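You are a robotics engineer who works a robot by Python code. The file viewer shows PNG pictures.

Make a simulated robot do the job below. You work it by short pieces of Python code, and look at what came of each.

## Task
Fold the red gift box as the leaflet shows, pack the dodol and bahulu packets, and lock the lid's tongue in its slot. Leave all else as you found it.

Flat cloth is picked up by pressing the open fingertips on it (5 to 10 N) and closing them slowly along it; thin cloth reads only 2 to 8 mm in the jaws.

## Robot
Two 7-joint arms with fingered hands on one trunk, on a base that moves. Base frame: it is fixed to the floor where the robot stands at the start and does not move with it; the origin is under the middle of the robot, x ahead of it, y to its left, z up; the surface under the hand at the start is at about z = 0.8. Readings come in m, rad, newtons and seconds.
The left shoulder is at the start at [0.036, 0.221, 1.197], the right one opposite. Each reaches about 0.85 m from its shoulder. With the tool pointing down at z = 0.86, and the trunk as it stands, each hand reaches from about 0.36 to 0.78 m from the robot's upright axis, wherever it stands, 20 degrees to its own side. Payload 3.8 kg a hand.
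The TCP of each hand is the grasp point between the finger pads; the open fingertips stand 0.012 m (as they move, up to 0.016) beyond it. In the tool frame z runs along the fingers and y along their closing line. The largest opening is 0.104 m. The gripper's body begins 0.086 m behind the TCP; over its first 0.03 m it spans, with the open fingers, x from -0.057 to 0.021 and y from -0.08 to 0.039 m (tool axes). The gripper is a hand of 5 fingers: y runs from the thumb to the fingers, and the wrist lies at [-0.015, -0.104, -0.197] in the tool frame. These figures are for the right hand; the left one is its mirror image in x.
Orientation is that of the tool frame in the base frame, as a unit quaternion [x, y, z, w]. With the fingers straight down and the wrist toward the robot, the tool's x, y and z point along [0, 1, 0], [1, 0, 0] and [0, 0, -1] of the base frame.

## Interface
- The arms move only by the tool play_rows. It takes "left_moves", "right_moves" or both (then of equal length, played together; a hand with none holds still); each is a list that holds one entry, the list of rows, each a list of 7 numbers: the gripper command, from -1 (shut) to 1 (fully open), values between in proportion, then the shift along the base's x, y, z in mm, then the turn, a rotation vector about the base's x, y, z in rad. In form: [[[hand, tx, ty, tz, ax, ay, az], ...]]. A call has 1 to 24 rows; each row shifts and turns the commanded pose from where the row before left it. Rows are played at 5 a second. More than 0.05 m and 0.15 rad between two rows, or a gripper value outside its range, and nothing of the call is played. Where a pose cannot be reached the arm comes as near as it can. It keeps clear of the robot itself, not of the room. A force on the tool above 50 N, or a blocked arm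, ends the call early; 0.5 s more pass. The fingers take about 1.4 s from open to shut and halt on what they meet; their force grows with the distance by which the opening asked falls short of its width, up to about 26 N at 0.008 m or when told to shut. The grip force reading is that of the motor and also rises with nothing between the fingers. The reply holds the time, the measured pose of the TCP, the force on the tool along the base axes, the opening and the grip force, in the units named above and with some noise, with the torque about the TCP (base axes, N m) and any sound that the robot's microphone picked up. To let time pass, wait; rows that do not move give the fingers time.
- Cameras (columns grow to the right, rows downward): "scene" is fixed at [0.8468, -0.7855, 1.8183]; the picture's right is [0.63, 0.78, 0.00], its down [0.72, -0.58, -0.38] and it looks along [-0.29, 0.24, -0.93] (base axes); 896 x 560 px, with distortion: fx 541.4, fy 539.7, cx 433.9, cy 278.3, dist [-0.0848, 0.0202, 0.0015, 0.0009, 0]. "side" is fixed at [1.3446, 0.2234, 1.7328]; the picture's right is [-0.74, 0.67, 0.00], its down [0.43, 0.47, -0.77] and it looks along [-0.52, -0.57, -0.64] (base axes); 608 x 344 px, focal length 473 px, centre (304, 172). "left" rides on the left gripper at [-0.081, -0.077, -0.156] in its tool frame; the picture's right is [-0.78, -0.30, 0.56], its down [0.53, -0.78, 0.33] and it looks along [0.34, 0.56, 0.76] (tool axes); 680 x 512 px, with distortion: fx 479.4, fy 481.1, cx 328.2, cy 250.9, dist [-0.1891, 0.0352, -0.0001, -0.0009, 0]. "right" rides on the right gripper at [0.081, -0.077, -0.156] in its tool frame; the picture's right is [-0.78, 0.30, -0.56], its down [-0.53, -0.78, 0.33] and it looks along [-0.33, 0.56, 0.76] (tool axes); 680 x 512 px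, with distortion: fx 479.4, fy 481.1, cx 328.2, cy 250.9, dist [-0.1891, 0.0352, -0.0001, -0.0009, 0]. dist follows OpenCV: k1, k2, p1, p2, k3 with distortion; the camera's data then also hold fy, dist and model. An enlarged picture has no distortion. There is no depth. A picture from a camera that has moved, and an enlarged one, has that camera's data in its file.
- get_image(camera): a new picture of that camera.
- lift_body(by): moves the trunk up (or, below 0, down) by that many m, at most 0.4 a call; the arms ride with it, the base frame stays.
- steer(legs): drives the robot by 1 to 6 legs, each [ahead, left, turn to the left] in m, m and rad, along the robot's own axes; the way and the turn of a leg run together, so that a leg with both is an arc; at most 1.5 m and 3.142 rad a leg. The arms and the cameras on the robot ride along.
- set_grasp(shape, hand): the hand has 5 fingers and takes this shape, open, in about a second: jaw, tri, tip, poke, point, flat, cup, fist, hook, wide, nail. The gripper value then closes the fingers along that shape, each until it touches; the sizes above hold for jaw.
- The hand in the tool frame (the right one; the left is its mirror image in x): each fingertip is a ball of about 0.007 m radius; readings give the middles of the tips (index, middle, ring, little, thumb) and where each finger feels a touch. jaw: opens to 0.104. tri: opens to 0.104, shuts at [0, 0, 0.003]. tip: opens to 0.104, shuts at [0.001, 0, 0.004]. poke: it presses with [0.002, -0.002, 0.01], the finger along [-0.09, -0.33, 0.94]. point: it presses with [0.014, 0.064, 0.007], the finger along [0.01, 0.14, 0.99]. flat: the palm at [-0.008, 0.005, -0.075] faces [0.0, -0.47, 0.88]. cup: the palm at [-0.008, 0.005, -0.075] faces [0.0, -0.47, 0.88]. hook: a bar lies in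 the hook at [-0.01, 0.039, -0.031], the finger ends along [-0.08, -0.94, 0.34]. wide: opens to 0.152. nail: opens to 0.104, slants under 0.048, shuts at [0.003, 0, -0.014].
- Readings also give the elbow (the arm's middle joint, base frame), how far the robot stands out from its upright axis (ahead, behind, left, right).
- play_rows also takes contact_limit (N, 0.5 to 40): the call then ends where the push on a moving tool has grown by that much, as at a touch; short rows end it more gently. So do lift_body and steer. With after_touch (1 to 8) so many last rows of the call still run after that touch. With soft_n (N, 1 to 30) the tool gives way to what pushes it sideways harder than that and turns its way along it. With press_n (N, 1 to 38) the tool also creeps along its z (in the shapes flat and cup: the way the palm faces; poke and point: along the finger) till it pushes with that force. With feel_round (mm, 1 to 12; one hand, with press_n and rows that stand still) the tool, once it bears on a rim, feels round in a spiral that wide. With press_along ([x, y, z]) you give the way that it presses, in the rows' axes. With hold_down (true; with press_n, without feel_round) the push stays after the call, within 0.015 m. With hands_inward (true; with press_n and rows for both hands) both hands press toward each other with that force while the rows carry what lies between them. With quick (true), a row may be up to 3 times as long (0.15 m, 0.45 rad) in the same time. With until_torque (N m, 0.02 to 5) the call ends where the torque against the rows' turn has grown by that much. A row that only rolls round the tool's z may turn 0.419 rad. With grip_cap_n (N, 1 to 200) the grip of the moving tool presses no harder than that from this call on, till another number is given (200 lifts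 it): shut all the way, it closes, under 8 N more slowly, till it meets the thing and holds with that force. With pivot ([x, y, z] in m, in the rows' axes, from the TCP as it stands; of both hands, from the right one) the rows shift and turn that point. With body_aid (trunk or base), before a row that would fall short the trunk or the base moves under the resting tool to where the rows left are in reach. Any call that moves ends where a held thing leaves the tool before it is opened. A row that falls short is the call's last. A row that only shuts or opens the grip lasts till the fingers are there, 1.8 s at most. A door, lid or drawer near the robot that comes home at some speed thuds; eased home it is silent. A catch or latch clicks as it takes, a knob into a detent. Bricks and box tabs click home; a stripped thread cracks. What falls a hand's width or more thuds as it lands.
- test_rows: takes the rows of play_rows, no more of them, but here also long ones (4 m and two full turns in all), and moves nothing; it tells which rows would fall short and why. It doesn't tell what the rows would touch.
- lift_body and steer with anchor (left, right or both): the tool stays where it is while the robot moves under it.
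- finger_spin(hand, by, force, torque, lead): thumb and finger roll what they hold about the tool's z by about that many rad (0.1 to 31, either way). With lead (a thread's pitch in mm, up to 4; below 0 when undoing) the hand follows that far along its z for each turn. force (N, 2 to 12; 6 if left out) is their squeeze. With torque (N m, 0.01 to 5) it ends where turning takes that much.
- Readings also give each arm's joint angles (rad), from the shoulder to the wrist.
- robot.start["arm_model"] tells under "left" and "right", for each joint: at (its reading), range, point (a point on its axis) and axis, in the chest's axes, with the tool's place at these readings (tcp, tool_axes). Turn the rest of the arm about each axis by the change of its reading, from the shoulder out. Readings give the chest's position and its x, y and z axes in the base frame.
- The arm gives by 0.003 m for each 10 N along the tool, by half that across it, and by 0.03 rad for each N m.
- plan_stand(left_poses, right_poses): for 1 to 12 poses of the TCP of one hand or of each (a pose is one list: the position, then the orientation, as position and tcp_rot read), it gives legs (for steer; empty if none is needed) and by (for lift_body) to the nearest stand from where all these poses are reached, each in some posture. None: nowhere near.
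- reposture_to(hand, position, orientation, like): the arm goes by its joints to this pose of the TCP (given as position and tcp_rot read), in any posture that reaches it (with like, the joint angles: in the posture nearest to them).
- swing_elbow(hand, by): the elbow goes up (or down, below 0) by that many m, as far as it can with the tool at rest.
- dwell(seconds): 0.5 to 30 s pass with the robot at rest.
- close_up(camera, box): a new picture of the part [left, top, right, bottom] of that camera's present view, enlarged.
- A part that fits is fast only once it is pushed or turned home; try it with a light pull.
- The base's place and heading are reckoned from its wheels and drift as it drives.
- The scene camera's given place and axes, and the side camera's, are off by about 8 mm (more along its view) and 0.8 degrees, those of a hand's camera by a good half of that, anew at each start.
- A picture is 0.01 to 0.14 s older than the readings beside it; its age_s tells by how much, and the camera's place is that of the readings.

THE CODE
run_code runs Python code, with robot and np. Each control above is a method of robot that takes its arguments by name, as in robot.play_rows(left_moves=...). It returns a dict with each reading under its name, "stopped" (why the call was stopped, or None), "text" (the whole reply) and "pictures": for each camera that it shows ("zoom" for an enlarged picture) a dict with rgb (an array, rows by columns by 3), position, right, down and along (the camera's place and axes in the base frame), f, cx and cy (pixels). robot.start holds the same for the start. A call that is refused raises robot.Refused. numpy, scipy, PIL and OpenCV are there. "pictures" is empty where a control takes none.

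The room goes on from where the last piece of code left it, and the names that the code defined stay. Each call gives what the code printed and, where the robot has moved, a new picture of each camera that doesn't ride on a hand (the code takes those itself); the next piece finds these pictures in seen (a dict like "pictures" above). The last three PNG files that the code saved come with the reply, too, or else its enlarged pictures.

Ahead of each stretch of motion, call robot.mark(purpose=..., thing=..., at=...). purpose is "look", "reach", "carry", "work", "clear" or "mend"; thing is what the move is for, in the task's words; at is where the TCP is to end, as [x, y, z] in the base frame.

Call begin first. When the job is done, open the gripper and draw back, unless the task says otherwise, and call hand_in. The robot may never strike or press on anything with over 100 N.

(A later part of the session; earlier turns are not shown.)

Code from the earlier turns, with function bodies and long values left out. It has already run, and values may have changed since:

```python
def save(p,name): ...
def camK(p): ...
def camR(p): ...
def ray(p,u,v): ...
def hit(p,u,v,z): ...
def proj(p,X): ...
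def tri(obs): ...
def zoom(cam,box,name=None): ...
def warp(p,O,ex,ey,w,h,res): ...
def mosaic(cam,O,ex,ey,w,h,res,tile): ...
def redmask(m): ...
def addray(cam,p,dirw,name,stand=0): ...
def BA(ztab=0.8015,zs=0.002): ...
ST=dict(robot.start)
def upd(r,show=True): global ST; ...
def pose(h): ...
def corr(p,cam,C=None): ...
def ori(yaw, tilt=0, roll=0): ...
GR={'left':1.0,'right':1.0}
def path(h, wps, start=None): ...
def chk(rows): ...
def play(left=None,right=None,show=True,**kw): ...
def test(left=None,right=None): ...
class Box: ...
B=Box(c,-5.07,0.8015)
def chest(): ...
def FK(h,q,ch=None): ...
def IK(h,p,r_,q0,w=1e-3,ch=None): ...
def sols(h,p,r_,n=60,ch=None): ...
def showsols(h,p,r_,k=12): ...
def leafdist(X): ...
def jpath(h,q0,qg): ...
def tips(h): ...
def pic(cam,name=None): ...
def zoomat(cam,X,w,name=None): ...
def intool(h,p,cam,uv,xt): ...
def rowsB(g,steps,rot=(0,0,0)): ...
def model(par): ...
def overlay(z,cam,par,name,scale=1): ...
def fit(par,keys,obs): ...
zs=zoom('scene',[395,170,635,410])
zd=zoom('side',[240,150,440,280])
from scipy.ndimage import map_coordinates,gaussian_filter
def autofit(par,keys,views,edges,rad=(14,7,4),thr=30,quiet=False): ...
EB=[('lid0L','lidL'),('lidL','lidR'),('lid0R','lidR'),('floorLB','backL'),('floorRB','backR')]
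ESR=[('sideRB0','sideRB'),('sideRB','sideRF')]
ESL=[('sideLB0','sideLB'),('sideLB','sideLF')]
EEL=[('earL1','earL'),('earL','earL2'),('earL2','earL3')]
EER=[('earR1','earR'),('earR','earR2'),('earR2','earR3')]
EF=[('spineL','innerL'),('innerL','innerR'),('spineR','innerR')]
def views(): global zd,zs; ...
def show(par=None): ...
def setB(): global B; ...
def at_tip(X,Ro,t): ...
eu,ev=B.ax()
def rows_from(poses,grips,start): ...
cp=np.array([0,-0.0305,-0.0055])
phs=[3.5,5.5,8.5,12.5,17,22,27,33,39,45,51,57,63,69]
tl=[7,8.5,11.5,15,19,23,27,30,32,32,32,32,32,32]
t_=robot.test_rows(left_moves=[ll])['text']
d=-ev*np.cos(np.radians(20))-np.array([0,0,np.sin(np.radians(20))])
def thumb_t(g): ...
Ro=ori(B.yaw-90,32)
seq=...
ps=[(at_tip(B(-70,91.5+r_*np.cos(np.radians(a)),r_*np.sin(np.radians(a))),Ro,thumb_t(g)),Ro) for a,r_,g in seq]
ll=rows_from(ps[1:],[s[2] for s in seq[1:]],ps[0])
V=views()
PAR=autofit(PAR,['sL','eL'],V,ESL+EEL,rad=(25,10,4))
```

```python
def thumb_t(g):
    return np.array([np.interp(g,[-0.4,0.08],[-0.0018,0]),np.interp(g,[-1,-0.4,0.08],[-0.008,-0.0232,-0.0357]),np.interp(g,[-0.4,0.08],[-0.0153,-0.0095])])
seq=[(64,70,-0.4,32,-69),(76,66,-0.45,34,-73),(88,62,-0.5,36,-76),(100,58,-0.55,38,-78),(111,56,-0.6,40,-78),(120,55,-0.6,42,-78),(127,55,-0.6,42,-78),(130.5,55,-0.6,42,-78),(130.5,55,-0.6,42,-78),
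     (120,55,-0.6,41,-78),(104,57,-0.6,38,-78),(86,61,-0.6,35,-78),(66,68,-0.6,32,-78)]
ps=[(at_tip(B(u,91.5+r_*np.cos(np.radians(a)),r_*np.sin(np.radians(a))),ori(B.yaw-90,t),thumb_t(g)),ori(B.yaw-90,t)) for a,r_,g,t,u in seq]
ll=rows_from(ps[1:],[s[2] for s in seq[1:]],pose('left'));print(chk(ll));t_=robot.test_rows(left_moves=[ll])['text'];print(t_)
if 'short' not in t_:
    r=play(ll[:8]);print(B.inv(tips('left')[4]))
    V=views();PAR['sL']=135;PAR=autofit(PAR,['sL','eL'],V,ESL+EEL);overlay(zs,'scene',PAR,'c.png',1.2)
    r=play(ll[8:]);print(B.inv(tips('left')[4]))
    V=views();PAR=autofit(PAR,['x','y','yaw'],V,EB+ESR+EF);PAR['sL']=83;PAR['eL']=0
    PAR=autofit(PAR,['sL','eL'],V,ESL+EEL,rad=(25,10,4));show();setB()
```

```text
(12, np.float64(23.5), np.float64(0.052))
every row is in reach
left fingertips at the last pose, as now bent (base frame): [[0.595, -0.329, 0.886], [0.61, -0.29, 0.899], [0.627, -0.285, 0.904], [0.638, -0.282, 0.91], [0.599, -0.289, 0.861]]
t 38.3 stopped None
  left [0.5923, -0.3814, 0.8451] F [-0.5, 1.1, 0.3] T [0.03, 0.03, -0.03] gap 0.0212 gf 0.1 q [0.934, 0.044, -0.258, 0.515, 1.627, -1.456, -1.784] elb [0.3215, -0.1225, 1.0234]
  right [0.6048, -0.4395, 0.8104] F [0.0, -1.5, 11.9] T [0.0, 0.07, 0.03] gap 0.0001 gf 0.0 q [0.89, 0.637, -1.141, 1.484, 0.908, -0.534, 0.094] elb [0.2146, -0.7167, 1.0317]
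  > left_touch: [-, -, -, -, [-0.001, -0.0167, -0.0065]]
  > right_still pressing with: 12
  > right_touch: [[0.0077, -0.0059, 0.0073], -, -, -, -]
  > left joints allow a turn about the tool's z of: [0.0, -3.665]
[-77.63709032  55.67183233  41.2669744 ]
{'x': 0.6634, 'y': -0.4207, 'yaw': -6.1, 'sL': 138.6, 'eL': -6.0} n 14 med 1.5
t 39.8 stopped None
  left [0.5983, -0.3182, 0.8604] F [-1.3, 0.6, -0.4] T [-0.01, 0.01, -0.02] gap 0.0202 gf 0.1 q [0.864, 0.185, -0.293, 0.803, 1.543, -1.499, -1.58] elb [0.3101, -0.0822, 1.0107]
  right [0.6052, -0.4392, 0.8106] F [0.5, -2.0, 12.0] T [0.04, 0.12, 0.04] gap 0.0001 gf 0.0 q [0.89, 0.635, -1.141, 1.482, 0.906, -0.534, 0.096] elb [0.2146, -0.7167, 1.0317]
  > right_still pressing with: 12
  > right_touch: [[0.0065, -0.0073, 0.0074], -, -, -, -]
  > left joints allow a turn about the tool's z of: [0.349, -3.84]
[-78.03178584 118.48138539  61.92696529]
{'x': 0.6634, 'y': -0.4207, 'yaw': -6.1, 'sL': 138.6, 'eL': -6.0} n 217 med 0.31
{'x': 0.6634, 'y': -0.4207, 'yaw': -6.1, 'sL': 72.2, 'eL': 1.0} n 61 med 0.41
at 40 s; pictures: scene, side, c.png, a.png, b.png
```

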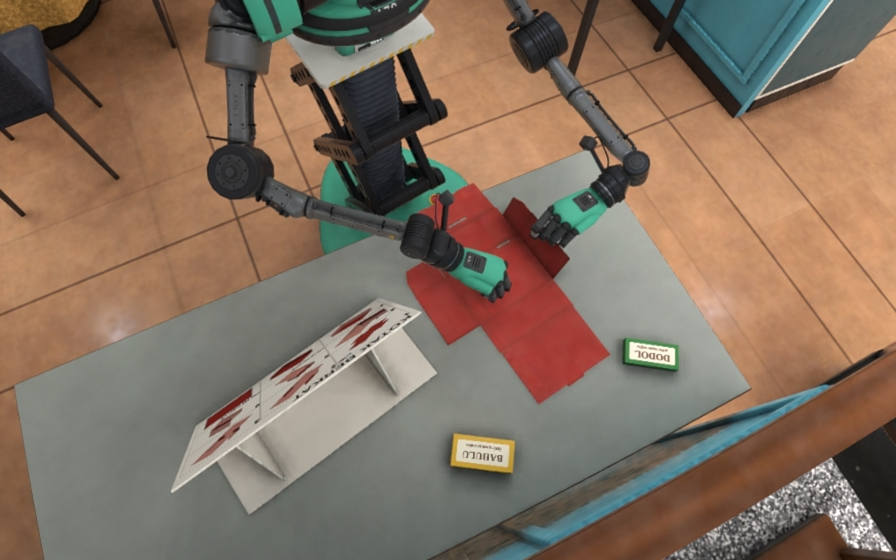

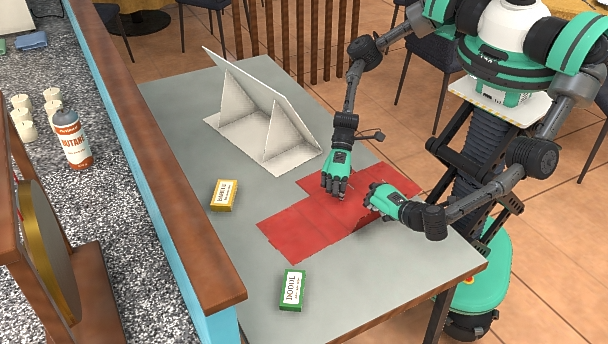

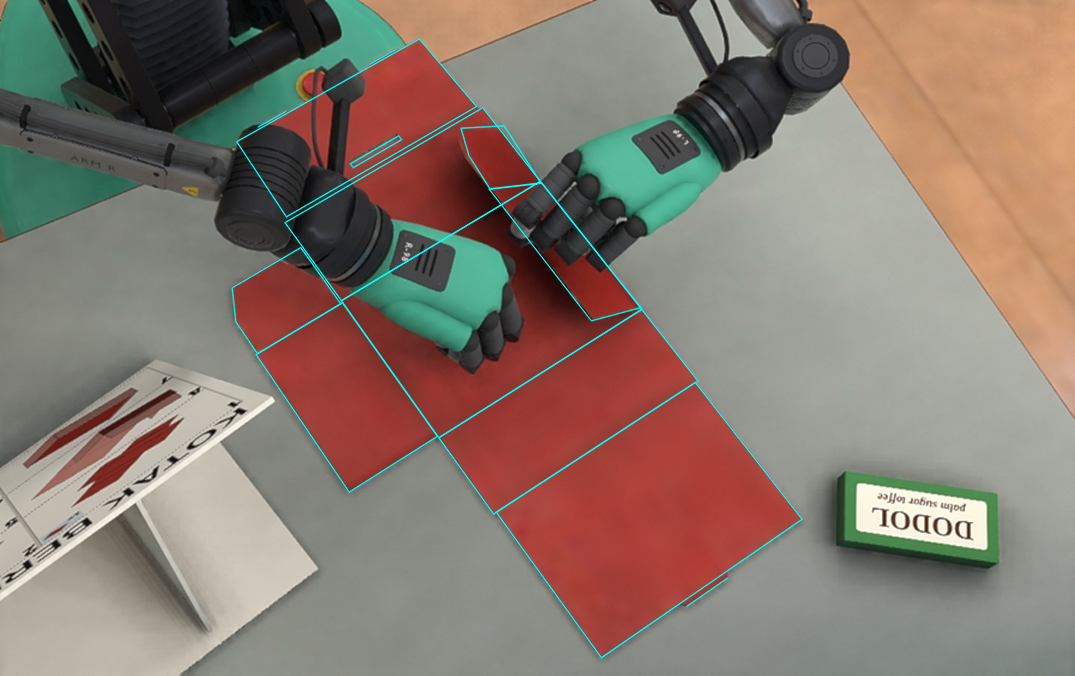

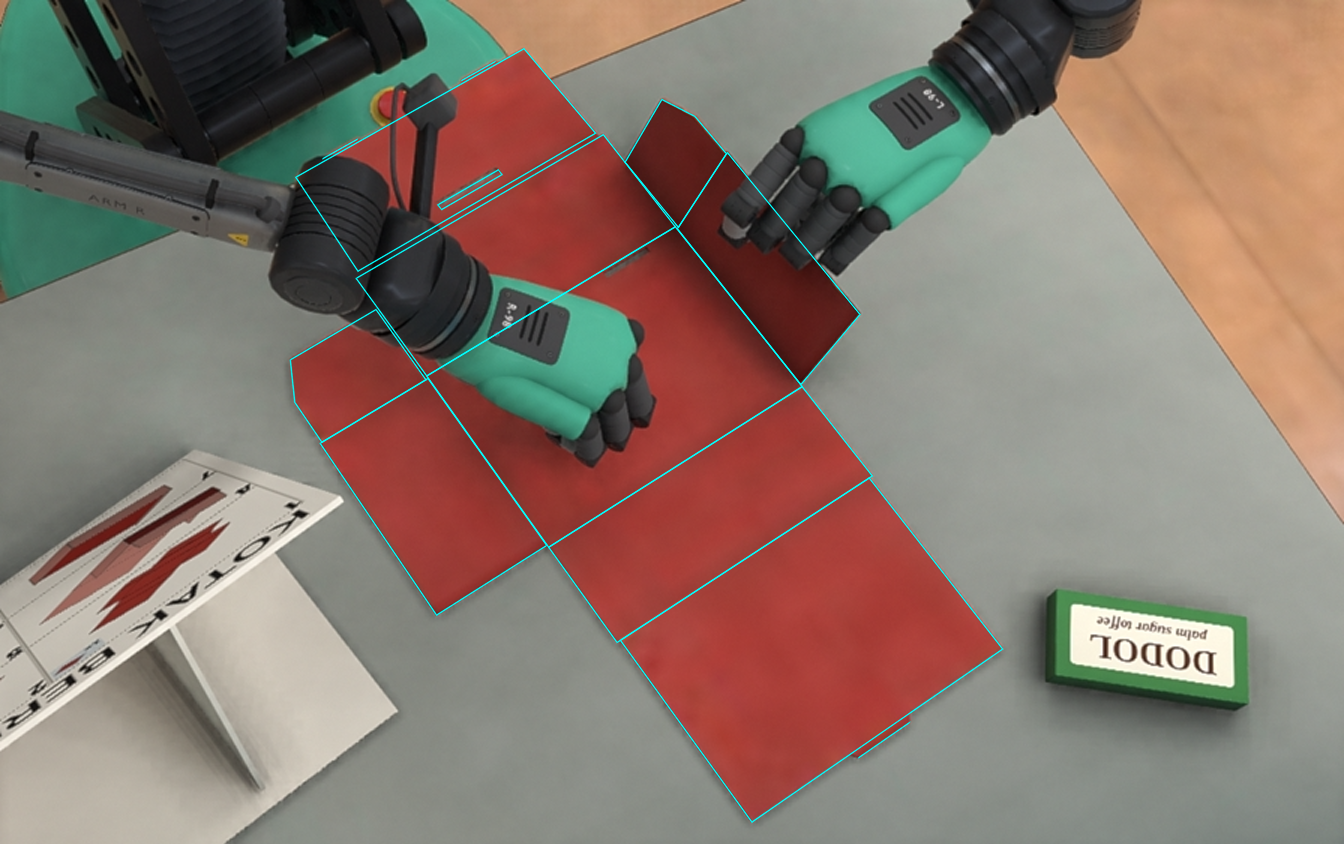

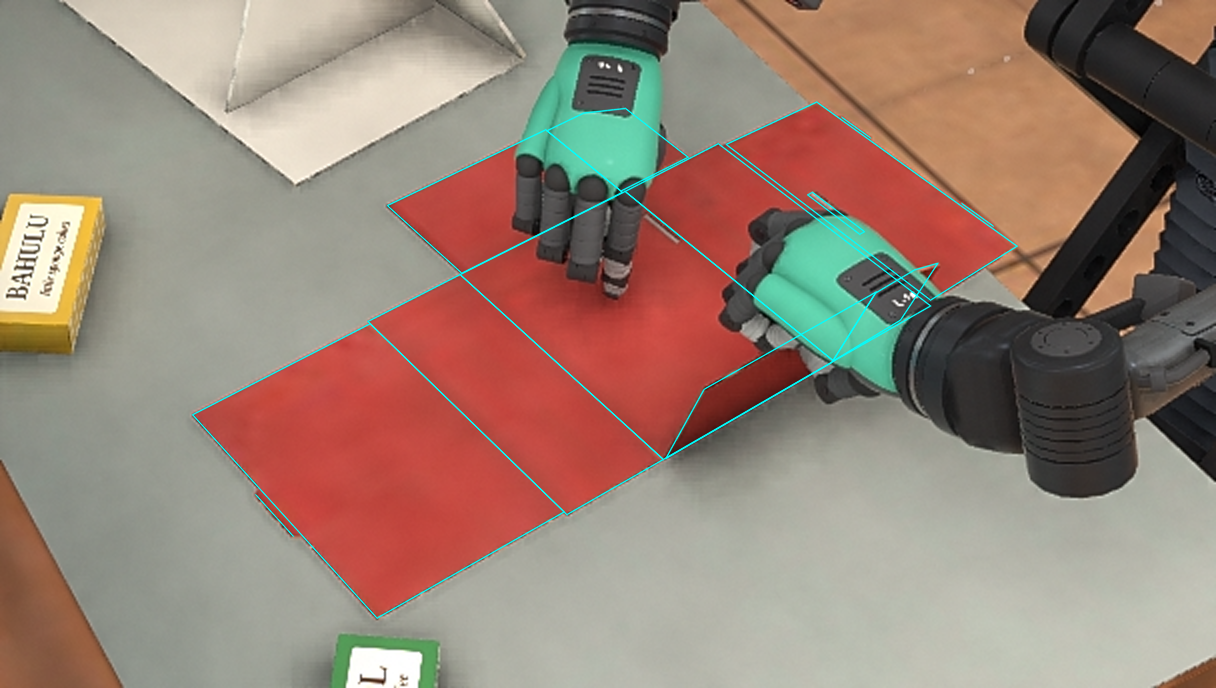

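```python
seq=[(56,68,-0.5,29,-78),(45,68,-0.4,26,-78),(34,68,-0.4,22,-78),(24,69,-0.4,18,-78)]
ps=[(at_tip(B(u,91.5+r_*np.cos(np.radians(a)),r_*np.sin(np.radians(a))),ori(B.yaw-90,t),thumb_t(g)),ori(B.yaw-90,t)) for a,r_,g,t,u in seq]
ll=rows_from(ps,[s[2] for s in seq],pose('left'));print(chk(ll))
robot.mark(purpose='clear',thing='left side flap of the red gift box',at=ps[-1][0].tolist())
r=play(ll);print(B.inv(tips('left')[4]),B.inv(tips('left')[0]))
V=views()
def scan(key,vals,edges,V):
    best=[]
    for a in vals:
        p=dict(PAR);p[key]=a;N,_=model(p);sc=0
        for z,cam in V:
            im=z['rgb'].astype(float);red=gaussian_filter(np.clip((im[...,0]-im[...,1])/(im[...,0]+im[...,1]+20)*200,0,75),1.0);g=np.hypot(*np.gradient(red));q=corr(z,cam)
            for e0,e1 in edges:
                uv=proj(q,N[e0]+np.linspace(0,1,15)[:,None]*(N[e1]-N[e0]));sc+=map_coordinates(g,uv.T[::-1],order=1).mean()
        best.append(sc)
    return float(vals[int(np.argmax(best))])
PAR['sL']=scan('sL',np.arange(10,80,1.5),ESL+EEL,V);PAR=autofit(PAR,['sL','eL'],V,ESL+EEL,rad=(7,4));show()
L5=pic('left','left.png')
```

```text
(4, np.float64(14.7), np.float64(0.07))
t 41.1 stopped None
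  left [0.6024, -0.285, 0.8231] F [0.4, 0.2, 0.0] T [0.01, 0.0, 0.01] gap 0.0297 gf 0.0 q [0.885, 0.23, -0.393, 0.815, 1.396, -1.473, -1.536] elb [0.3137, -0.0737, 1.0139]
  right [0.6052, -0.4391, 0.8107] F [1.3, -1.3, 11.9] T [0.05, 0.11, 0.04] gap 0.0001 gf 0.1 q [0.89, 0.635, -1.141, 1.484, 0.906, -0.534, 0.096] elb [0.2146, -0.7167, 1.0317]
  > right_still pressing with: 12
  > right_touch: [[0.0074, -0.0073, 0.0066], -, -, -, -]
  > left joints allow a turn about the tool's z of: [0.349, -3.665]
[-76.92037408 154.70774445  28.42027203] [-76.84669364 111.85751575  40.86906601]
{'x': 0.6634, 'y': -0.4207, 'yaw': -6.1, 'sL': 41.7, 'eL': 2.9} n 85 med 0.28
at 41 s; pictures: scene, side, a.png, b.png, left.png
```

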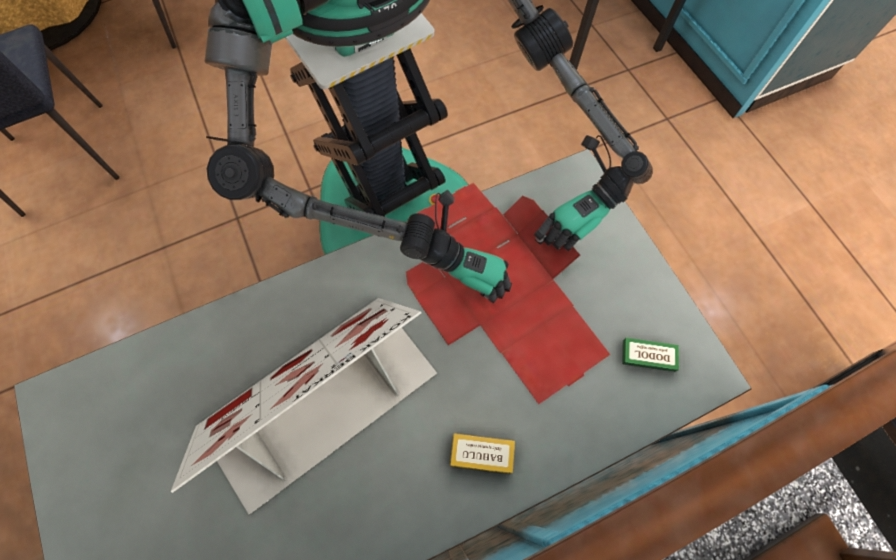

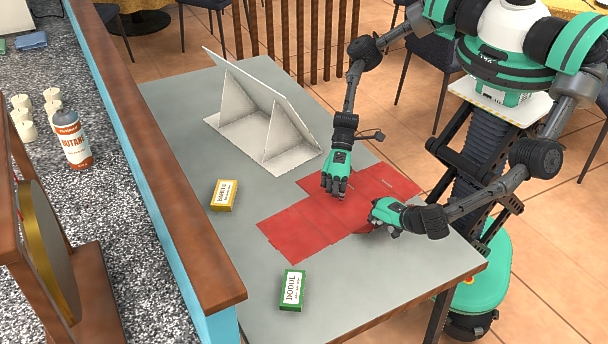

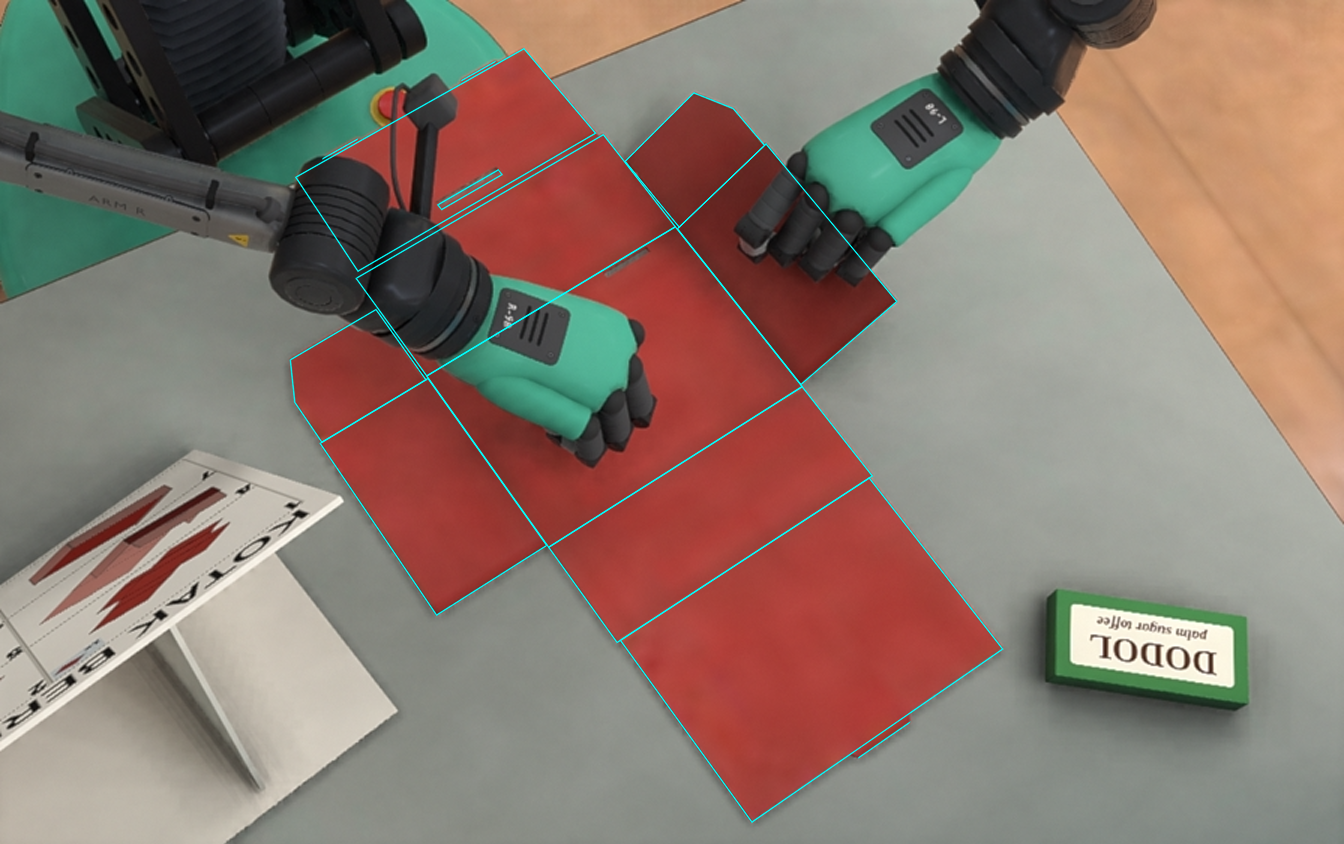

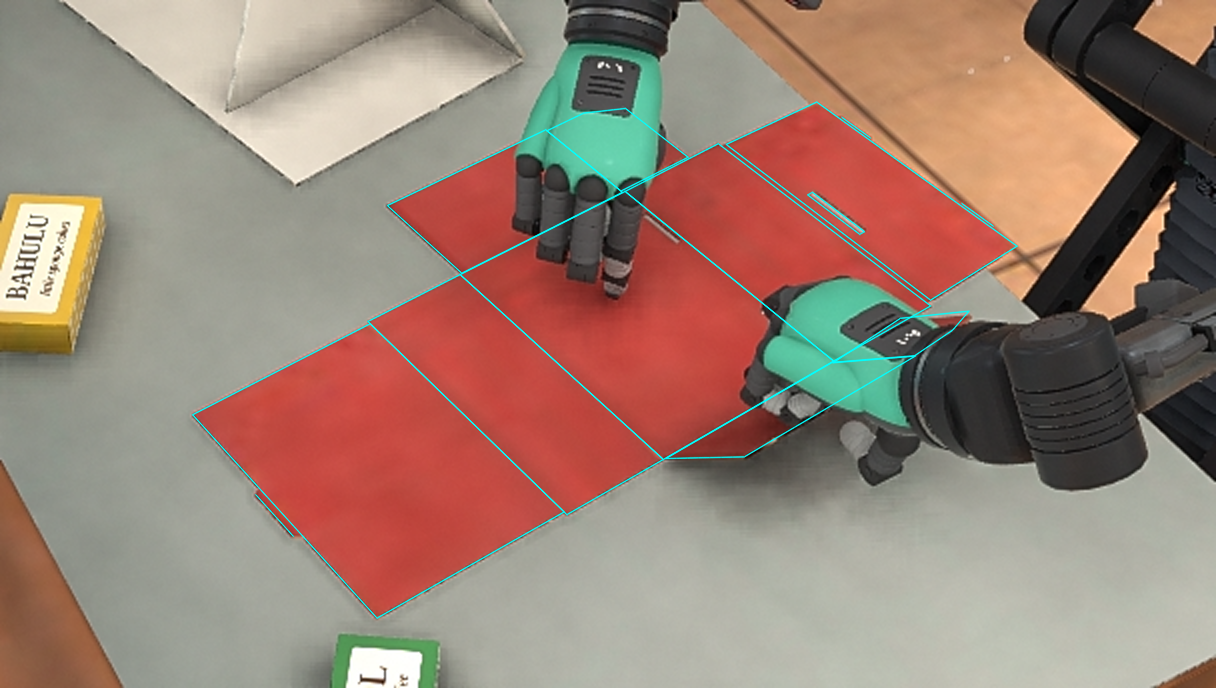

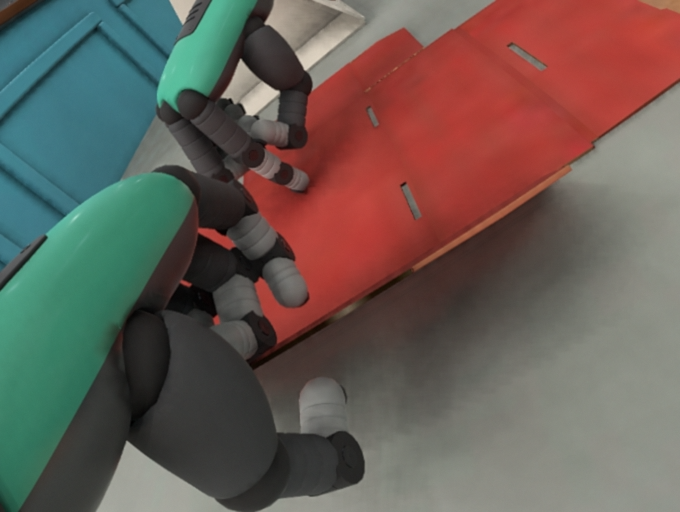

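```python
z1=zoomat('side',tips('right')[0],45,'a.png');z2=zoomat('side',tips('left')[4],45,'b.png');z3=zoomat('left',tips('right')[0],110,'c.png')
print(proj(corr(z1,'side'),tips('right')[0]),proj(corr(z2,'side'),tips('left')[4]),proj(z3,tips('right')[0]))
B2=Box((PAR['x']-0.057-0.003,PAR['y']+0.06-0.0025),PAR['yaw'],0.8015)
def wallpose(bx,s,r_,u=-24):
    return bx(u,92.2+r_*np.cos(np.radians(s)),r_*np.sin(np.radians(s))),ori(bx.yaw-90,90-s)
for s_,r_ in((50,125),(50,52),(45,52),(90,52)):
    q,e=IK('left',*wallpose(B2,s_,r_),ST['left_joint angles']);print(s_,r_,q.round(2),round(e,4))
```

```text
[[315.82564451 175.90769507]] [[313.00017699 175.59128292]] [[345.86187291 264.69067638]]
50 125 [ 0.9   0.37 -0.17  0.69  1.7  -1.75 -1.68] 0.0002
50 52 [ 0.91  0.27 -0.21  0.53  1.66 -1.66 -1.83] 0.0
45 52 [ 1.08  0.24 -0.21  0.16  1.68 -1.72 -2.02] 0.0027
90 52 [ 0.88  0.32 -0.54  1.14  1.21 -1.53 -1.22] 0.0
at 41 s; pictures: a.png, b.png, c.png
```

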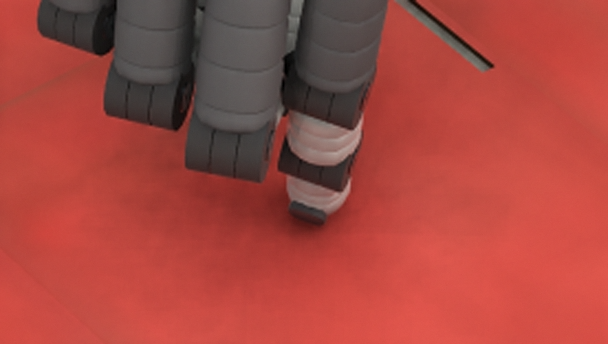

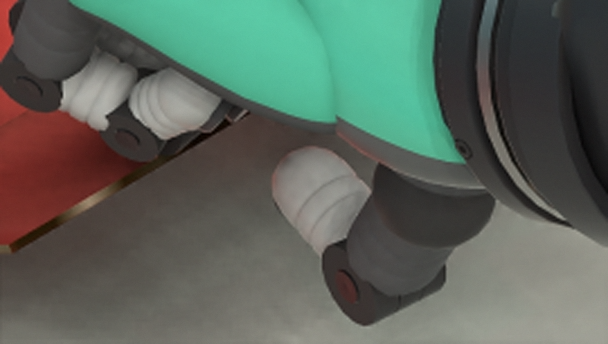

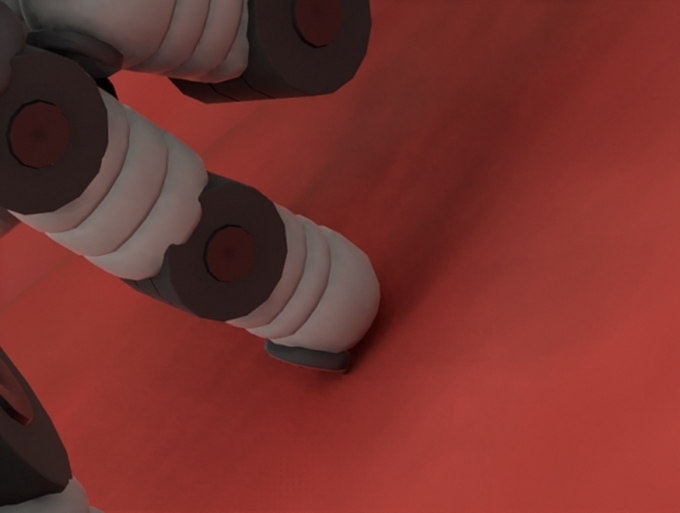

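```python
def setB():
    global B;B=Box((PAR['x']-0.0033,PAR['y']-0.0024),PAR['yaw'],0.8015)
setB()
DR=np.array([-0.064,0.064,0])
B2=Box(B.c+DR,B.yaw,0.8015)
p1,R1_=wallpose(B2,52,135)
p0=pose('left')[0]
ll=path('left',[(p0+0.045*ev+np.array([0,0,0.03]),ori(B.yaw-90,26),-0.2,3),(p1,R1_,0.6,5)]);print(chk(ll))
rr=path('right',[(pose('right')[0]+DR,None,-1,10)])
t_=robot.test_rows(left_moves=[ll])['text'];print(t_)
if 'short' not in t_:
    robot.mark(purpose='reach',thing='left wall of the red gift box',at=p1.tolist())
    r=play(ll,show=False)
    robot.mark(purpose='carry',thing='red gift box blank',at=(pose('right')[0]+DR).tolist())
    r=play(right=rr+[[-1,0,0,0,0,0,0]],press_n=6,press_along=[0,0,-1],hold_down=True)
    r=upd(robot.set_grasp(shape='jaw',hand='left'),False);GR['left']=1
    def views():
        global zs,zd
        zs=zoomat('scene',B(-50,0,30),260);zd=zoomat('side',B(-50,0,40),250);return [(zs,'scene'),(zd,'side')]
    PAR['x']+=DR[0];PAR['y']+=DR[1];setB();V=views();show()
```

```text
(8, np.float64(18.8), np.float64(0.047))
every row is in reach
left fingertips at the last pose, as now bent (base frame): [[0.587, -0.191, 0.932], [0.602, -0.151, 0.943], [0.619, -0.146, 0.947], [0.63, -0.142, 0.952], [0.591, -0.155, 0.906]]
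t 45.9 stopped None
  left [0.5902, -0.1839, 0.907] F [-0.1, -1.0, -0.6] T [0.01, 0.0, 0.03] gap 0.0806 gf 0.0 q [0.848, 0.414, -0.175, 0.833, 1.726, -1.742, -1.609] elb [0.3011, -0.0153, 1.0197]
  right [0.5408, -0.3737, 0.8112] F [1.2, -1.4, 4.7] T [-0.03, 0.03, 0.04] gap 0.0001 gf 0.1 q [0.723, 0.604, -1.079, 1.738, 0.525, -0.688, 0.389] elb [0.1934, -0.7043, 0.9989]
  > right_still pressing with: 6
  > right_touch: [[0.0071, -0.0074, 0.0069], -, -, -, -]
  > right joints allow a turn about the tool's z of: [1.92, -3.142]
at 47 s; pictures: scene, side, a.png, b.png
```

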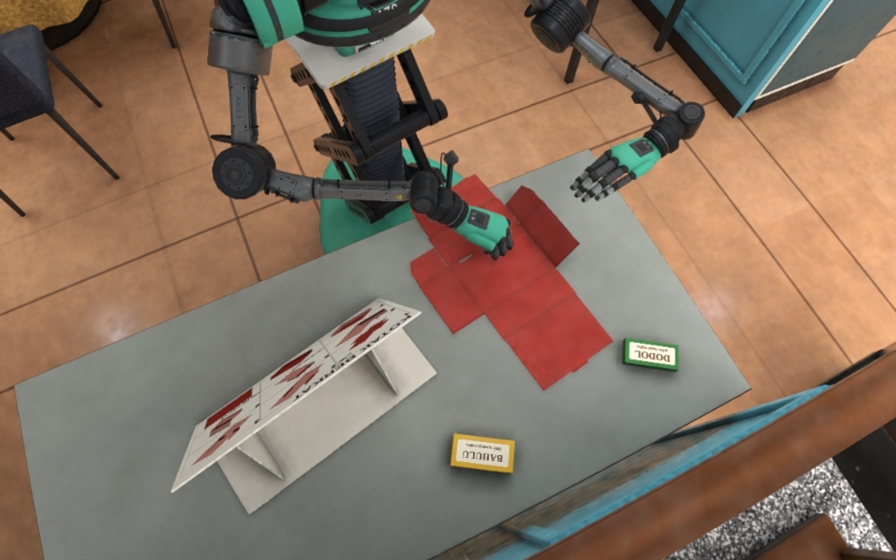

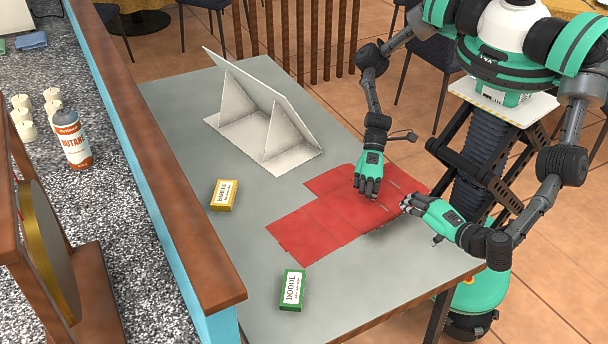

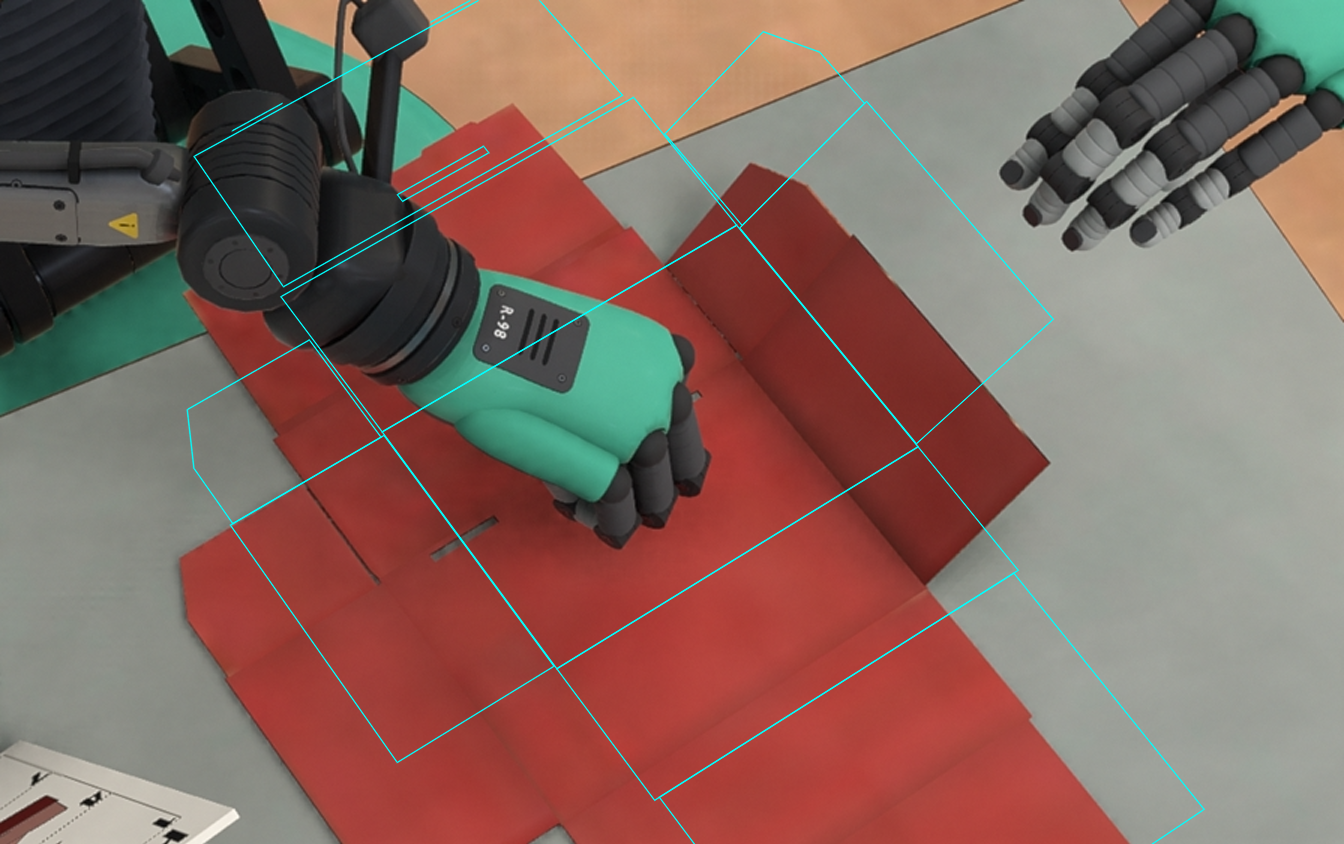

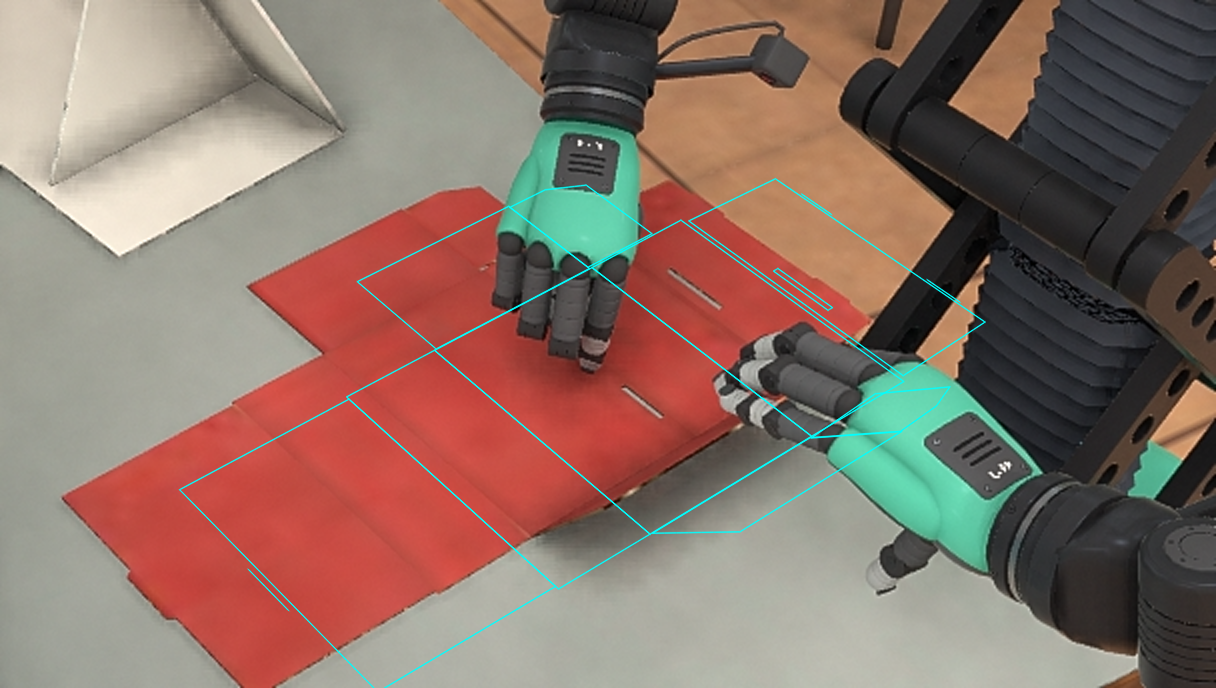

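```python
PAR=fit(PAR,['x','y','yaw','sL'],[(zs,'scene','floorLB',926/1.5,586/1.5),(zs,'scene','sideLB',1049/1.5,462/1.5),(zs,'scene','earR',180/1.5,561/1.5),(zs,'scene','innerL',512/1.5,104/1.5),(zd,'side','lidR',31,248.5),(zd,'side','sideRB',124,143.5)])
def views():
    global zs,zd
    zs=zoomat('scene',B(-50,0,20),370);zd=zoomat('side',B(-40,0,30),250);return [(zs,'scene'),(zd,'side')]
setB();V=views();PAR=autofit(PAR,['x','y','yaw'],V,EB+ESR+EER+EF);PAR=autofit(PAR,['sL','eL'],V,ESL+EEL);setB();show()
for s_,r_,u in((50,52,-24),(60,52,-24),(65,52,-24),(70,52,-24),(90,52,-24)):
    q,e=IK('left',*wallpose(B,s_,r_,u),ST['left_joint angles']);print(s_,r_,q.round(2),round(e,4))
print(B.inv(tips('right')[0]),ST['trunk travel left (down, up)'],ST['chest position'])
```

```text
{'x': 0.6495, 'y': -0.398, 'yaw': -5.1, 'sL': 53.3, 'eL': 2.9} res [0.6 0.1 0.6 0.5 0.4 0.9]
{'x': 0.6495, 'y': -0.3981, 'yaw': -5.3, 'sL': 53.3, 'eL': 2.9} n 276 med 0.3
{'x': 0.6495, 'y': -0.3981, 'yaw': -5.3, 'sL': 53.2, 'eL': 1.1} n 87 med 0.21
50 52 [ 1.21  0.15 -0.28  0.03  1.64 -1.61 -2.01] 0.0256
60 52 [ 1.18  0.14 -0.33  0.19  1.54 -1.52 -1.88] 0.0022
65 52 [ 1.08  0.17 -0.37  0.45  1.5  -1.5  -1.71] 0.0001
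70 52 [ 1.05  0.19 -0.42  0.58  1.44 -1.47 -1.61] 0.0
90 52 [ 1.08  0.17 -0.62  0.77  1.22 -1.45 -1.31] 0.0
[-116.00596017   14.22906307    8.9309861 ] [-0.272, 0.184] [0.0253, -0.3243, 1.2003]
at 50 s; pictures: a.png, b.png
```

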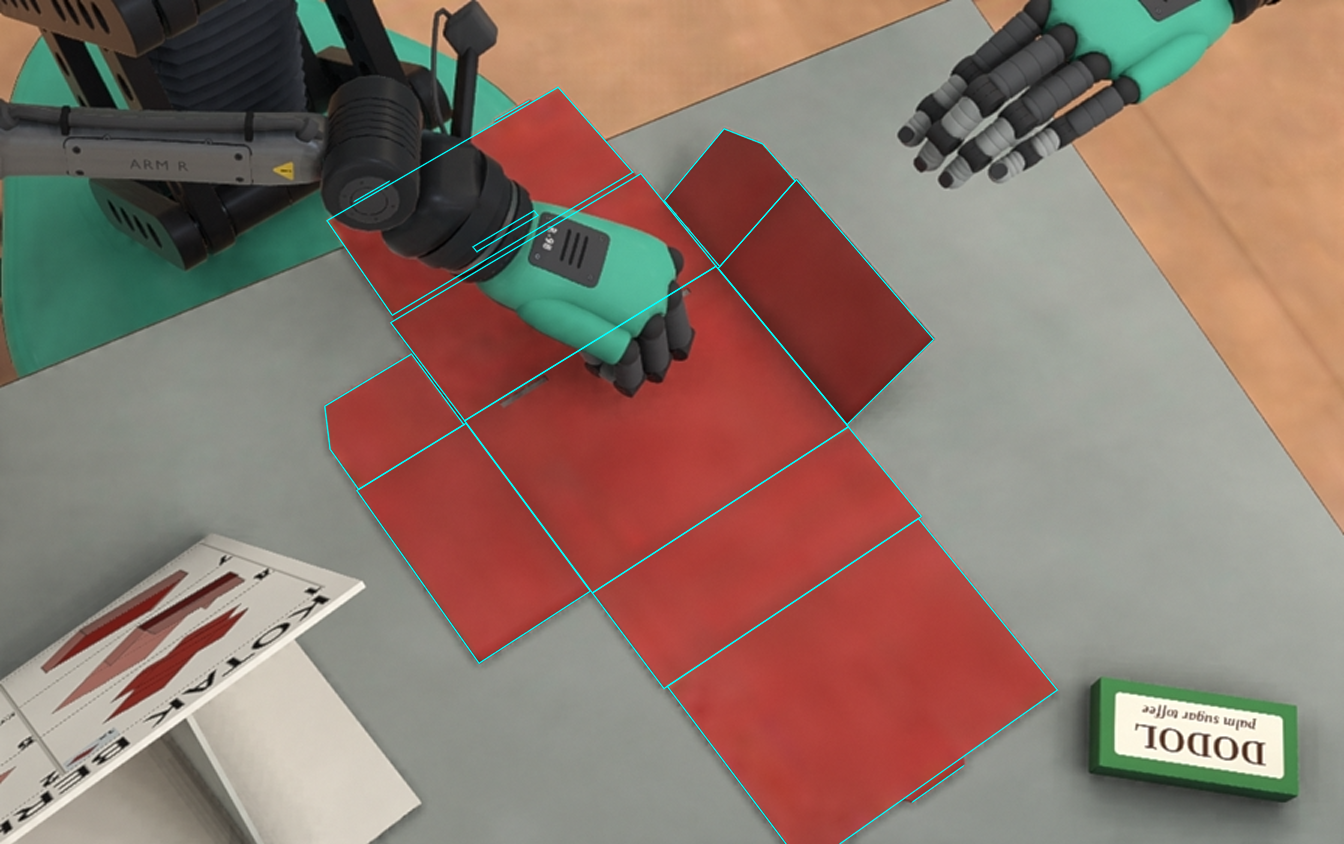

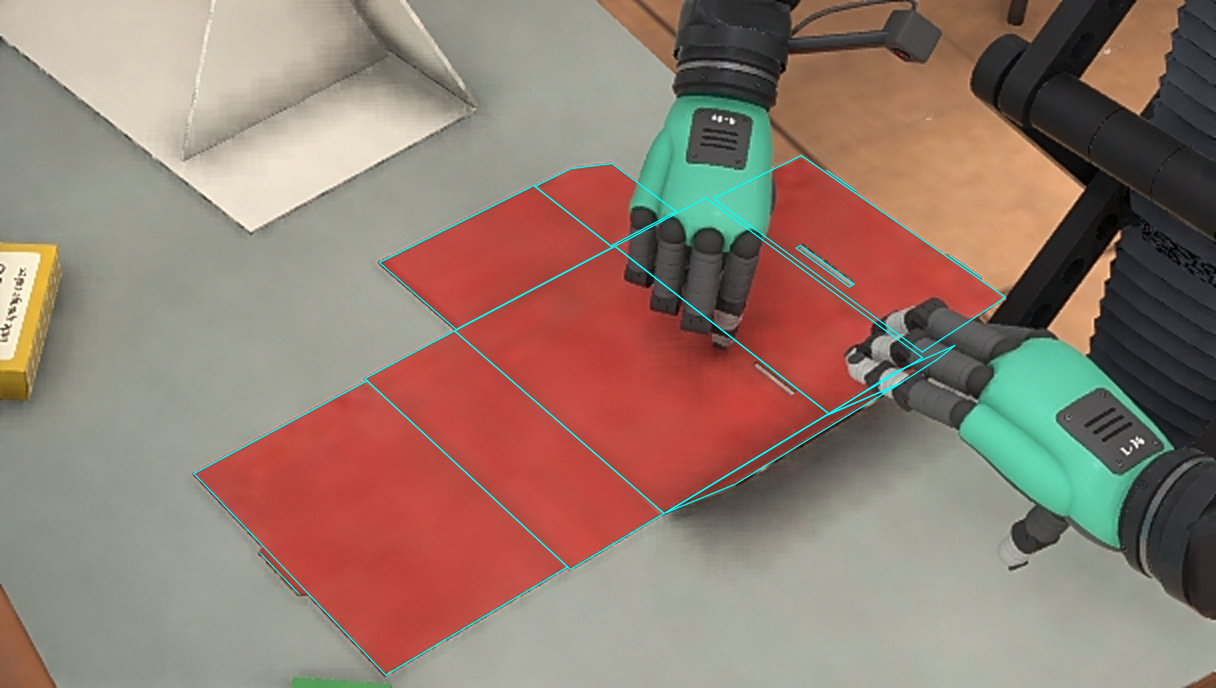

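```python
pa,Ra=wallpose(B,64,100);pb,Rb=wallpose(B,67,53)
robot.mark(purpose='reach',thing='left wall of the red gift box',at=pb.tolist())
ll=path('left',[(pa,Ra,0.3,5),(pb,Rb,0.05,4)]);print(chk(ll))
t_=robot.test_rows(left_moves=[ll])['text'];print(t_)
if 'short' not in t_:
    r=play(ll+[[-1,0,0,0,0,0,0]],grip_cap_n=18)
    print([B.inv(x).round(1) for x in tips('left')])
    V=views();PAR=autofit(PAR,['x','y','yaw'],V,EB+ESR+EER+EF);PAR['sL']=67;PAR=autofit(PAR,['sL','eL'],V,ESL+EEL);setB();show()
    L5=pic('left','left.png')
```

```text
(9, np.float64(24.8), np.float64(0.042))
every row is in reach
left fingertips at the last pose, as now bent (base frame): [[0.622, -0.339, 0.872], [0.639, -0.341, 0.871], [0.655, -0.341, 0.875], [0.672, -0.333, 0.891], [0.637, -0.231, 0.826]]
t 54.2 stopped None
  left [0.6338, -0.2849, 0.85] F [1.2, 0.0, 0.0] T [0.0, 0.03, 0.05] gap 0.0001 gf 17.8 q [1.075, 0.178, -0.372, 0.496, 1.466, -1.496, -1.674] elb [0.3452, -0.0895, 1.0609]
  right [0.5401, -0.3731, 0.8106] F [0.2, -0.2, 5.7] T [0.03, 0.06, -0.05] gap 0.0001 gf 0.0 q [0.721, 0.602, -1.077, 1.74, 0.527, -0.688, 0.387] elb [0.1932, -0.7051, 0.9967]
  > left_touch: [[-0.0077, -0.0003, 0.005], [0.0107, 0.0007, 0.0027], [0.022, -0.0001, 0.0011], -, [-0.0002, -0.0023, 0.0025]]
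  > right_still pressing with: 6
  > right_touch: [[0.0073, -0.006, 0.0082], -, -, -, -]
  > left joints allow a turn about the tool's z of: [0.0, -3.491]
[array([-31.7, 107.3,  46.8]), array([-12. , 108.1,  47.2]), array([  4.2, 112.9,  47.8]), array([ 19.3, 117.1,  60. ]), array([-25.2, 119.2,  43.8])]
{'x': 0.6497, 'y': -0.3973, 'yaw': -5.3, 'sL': 53.2, 'eL': 1.1} n 281 med 0.32
{'x': 0.6497, 'y': -0.3973, 'yaw': -5.3, 'sL': 64.8, 'eL': 0.4} n 74 med 0.23
at 54 s; pictures: scene, side, a.png, b.png, left.png
```

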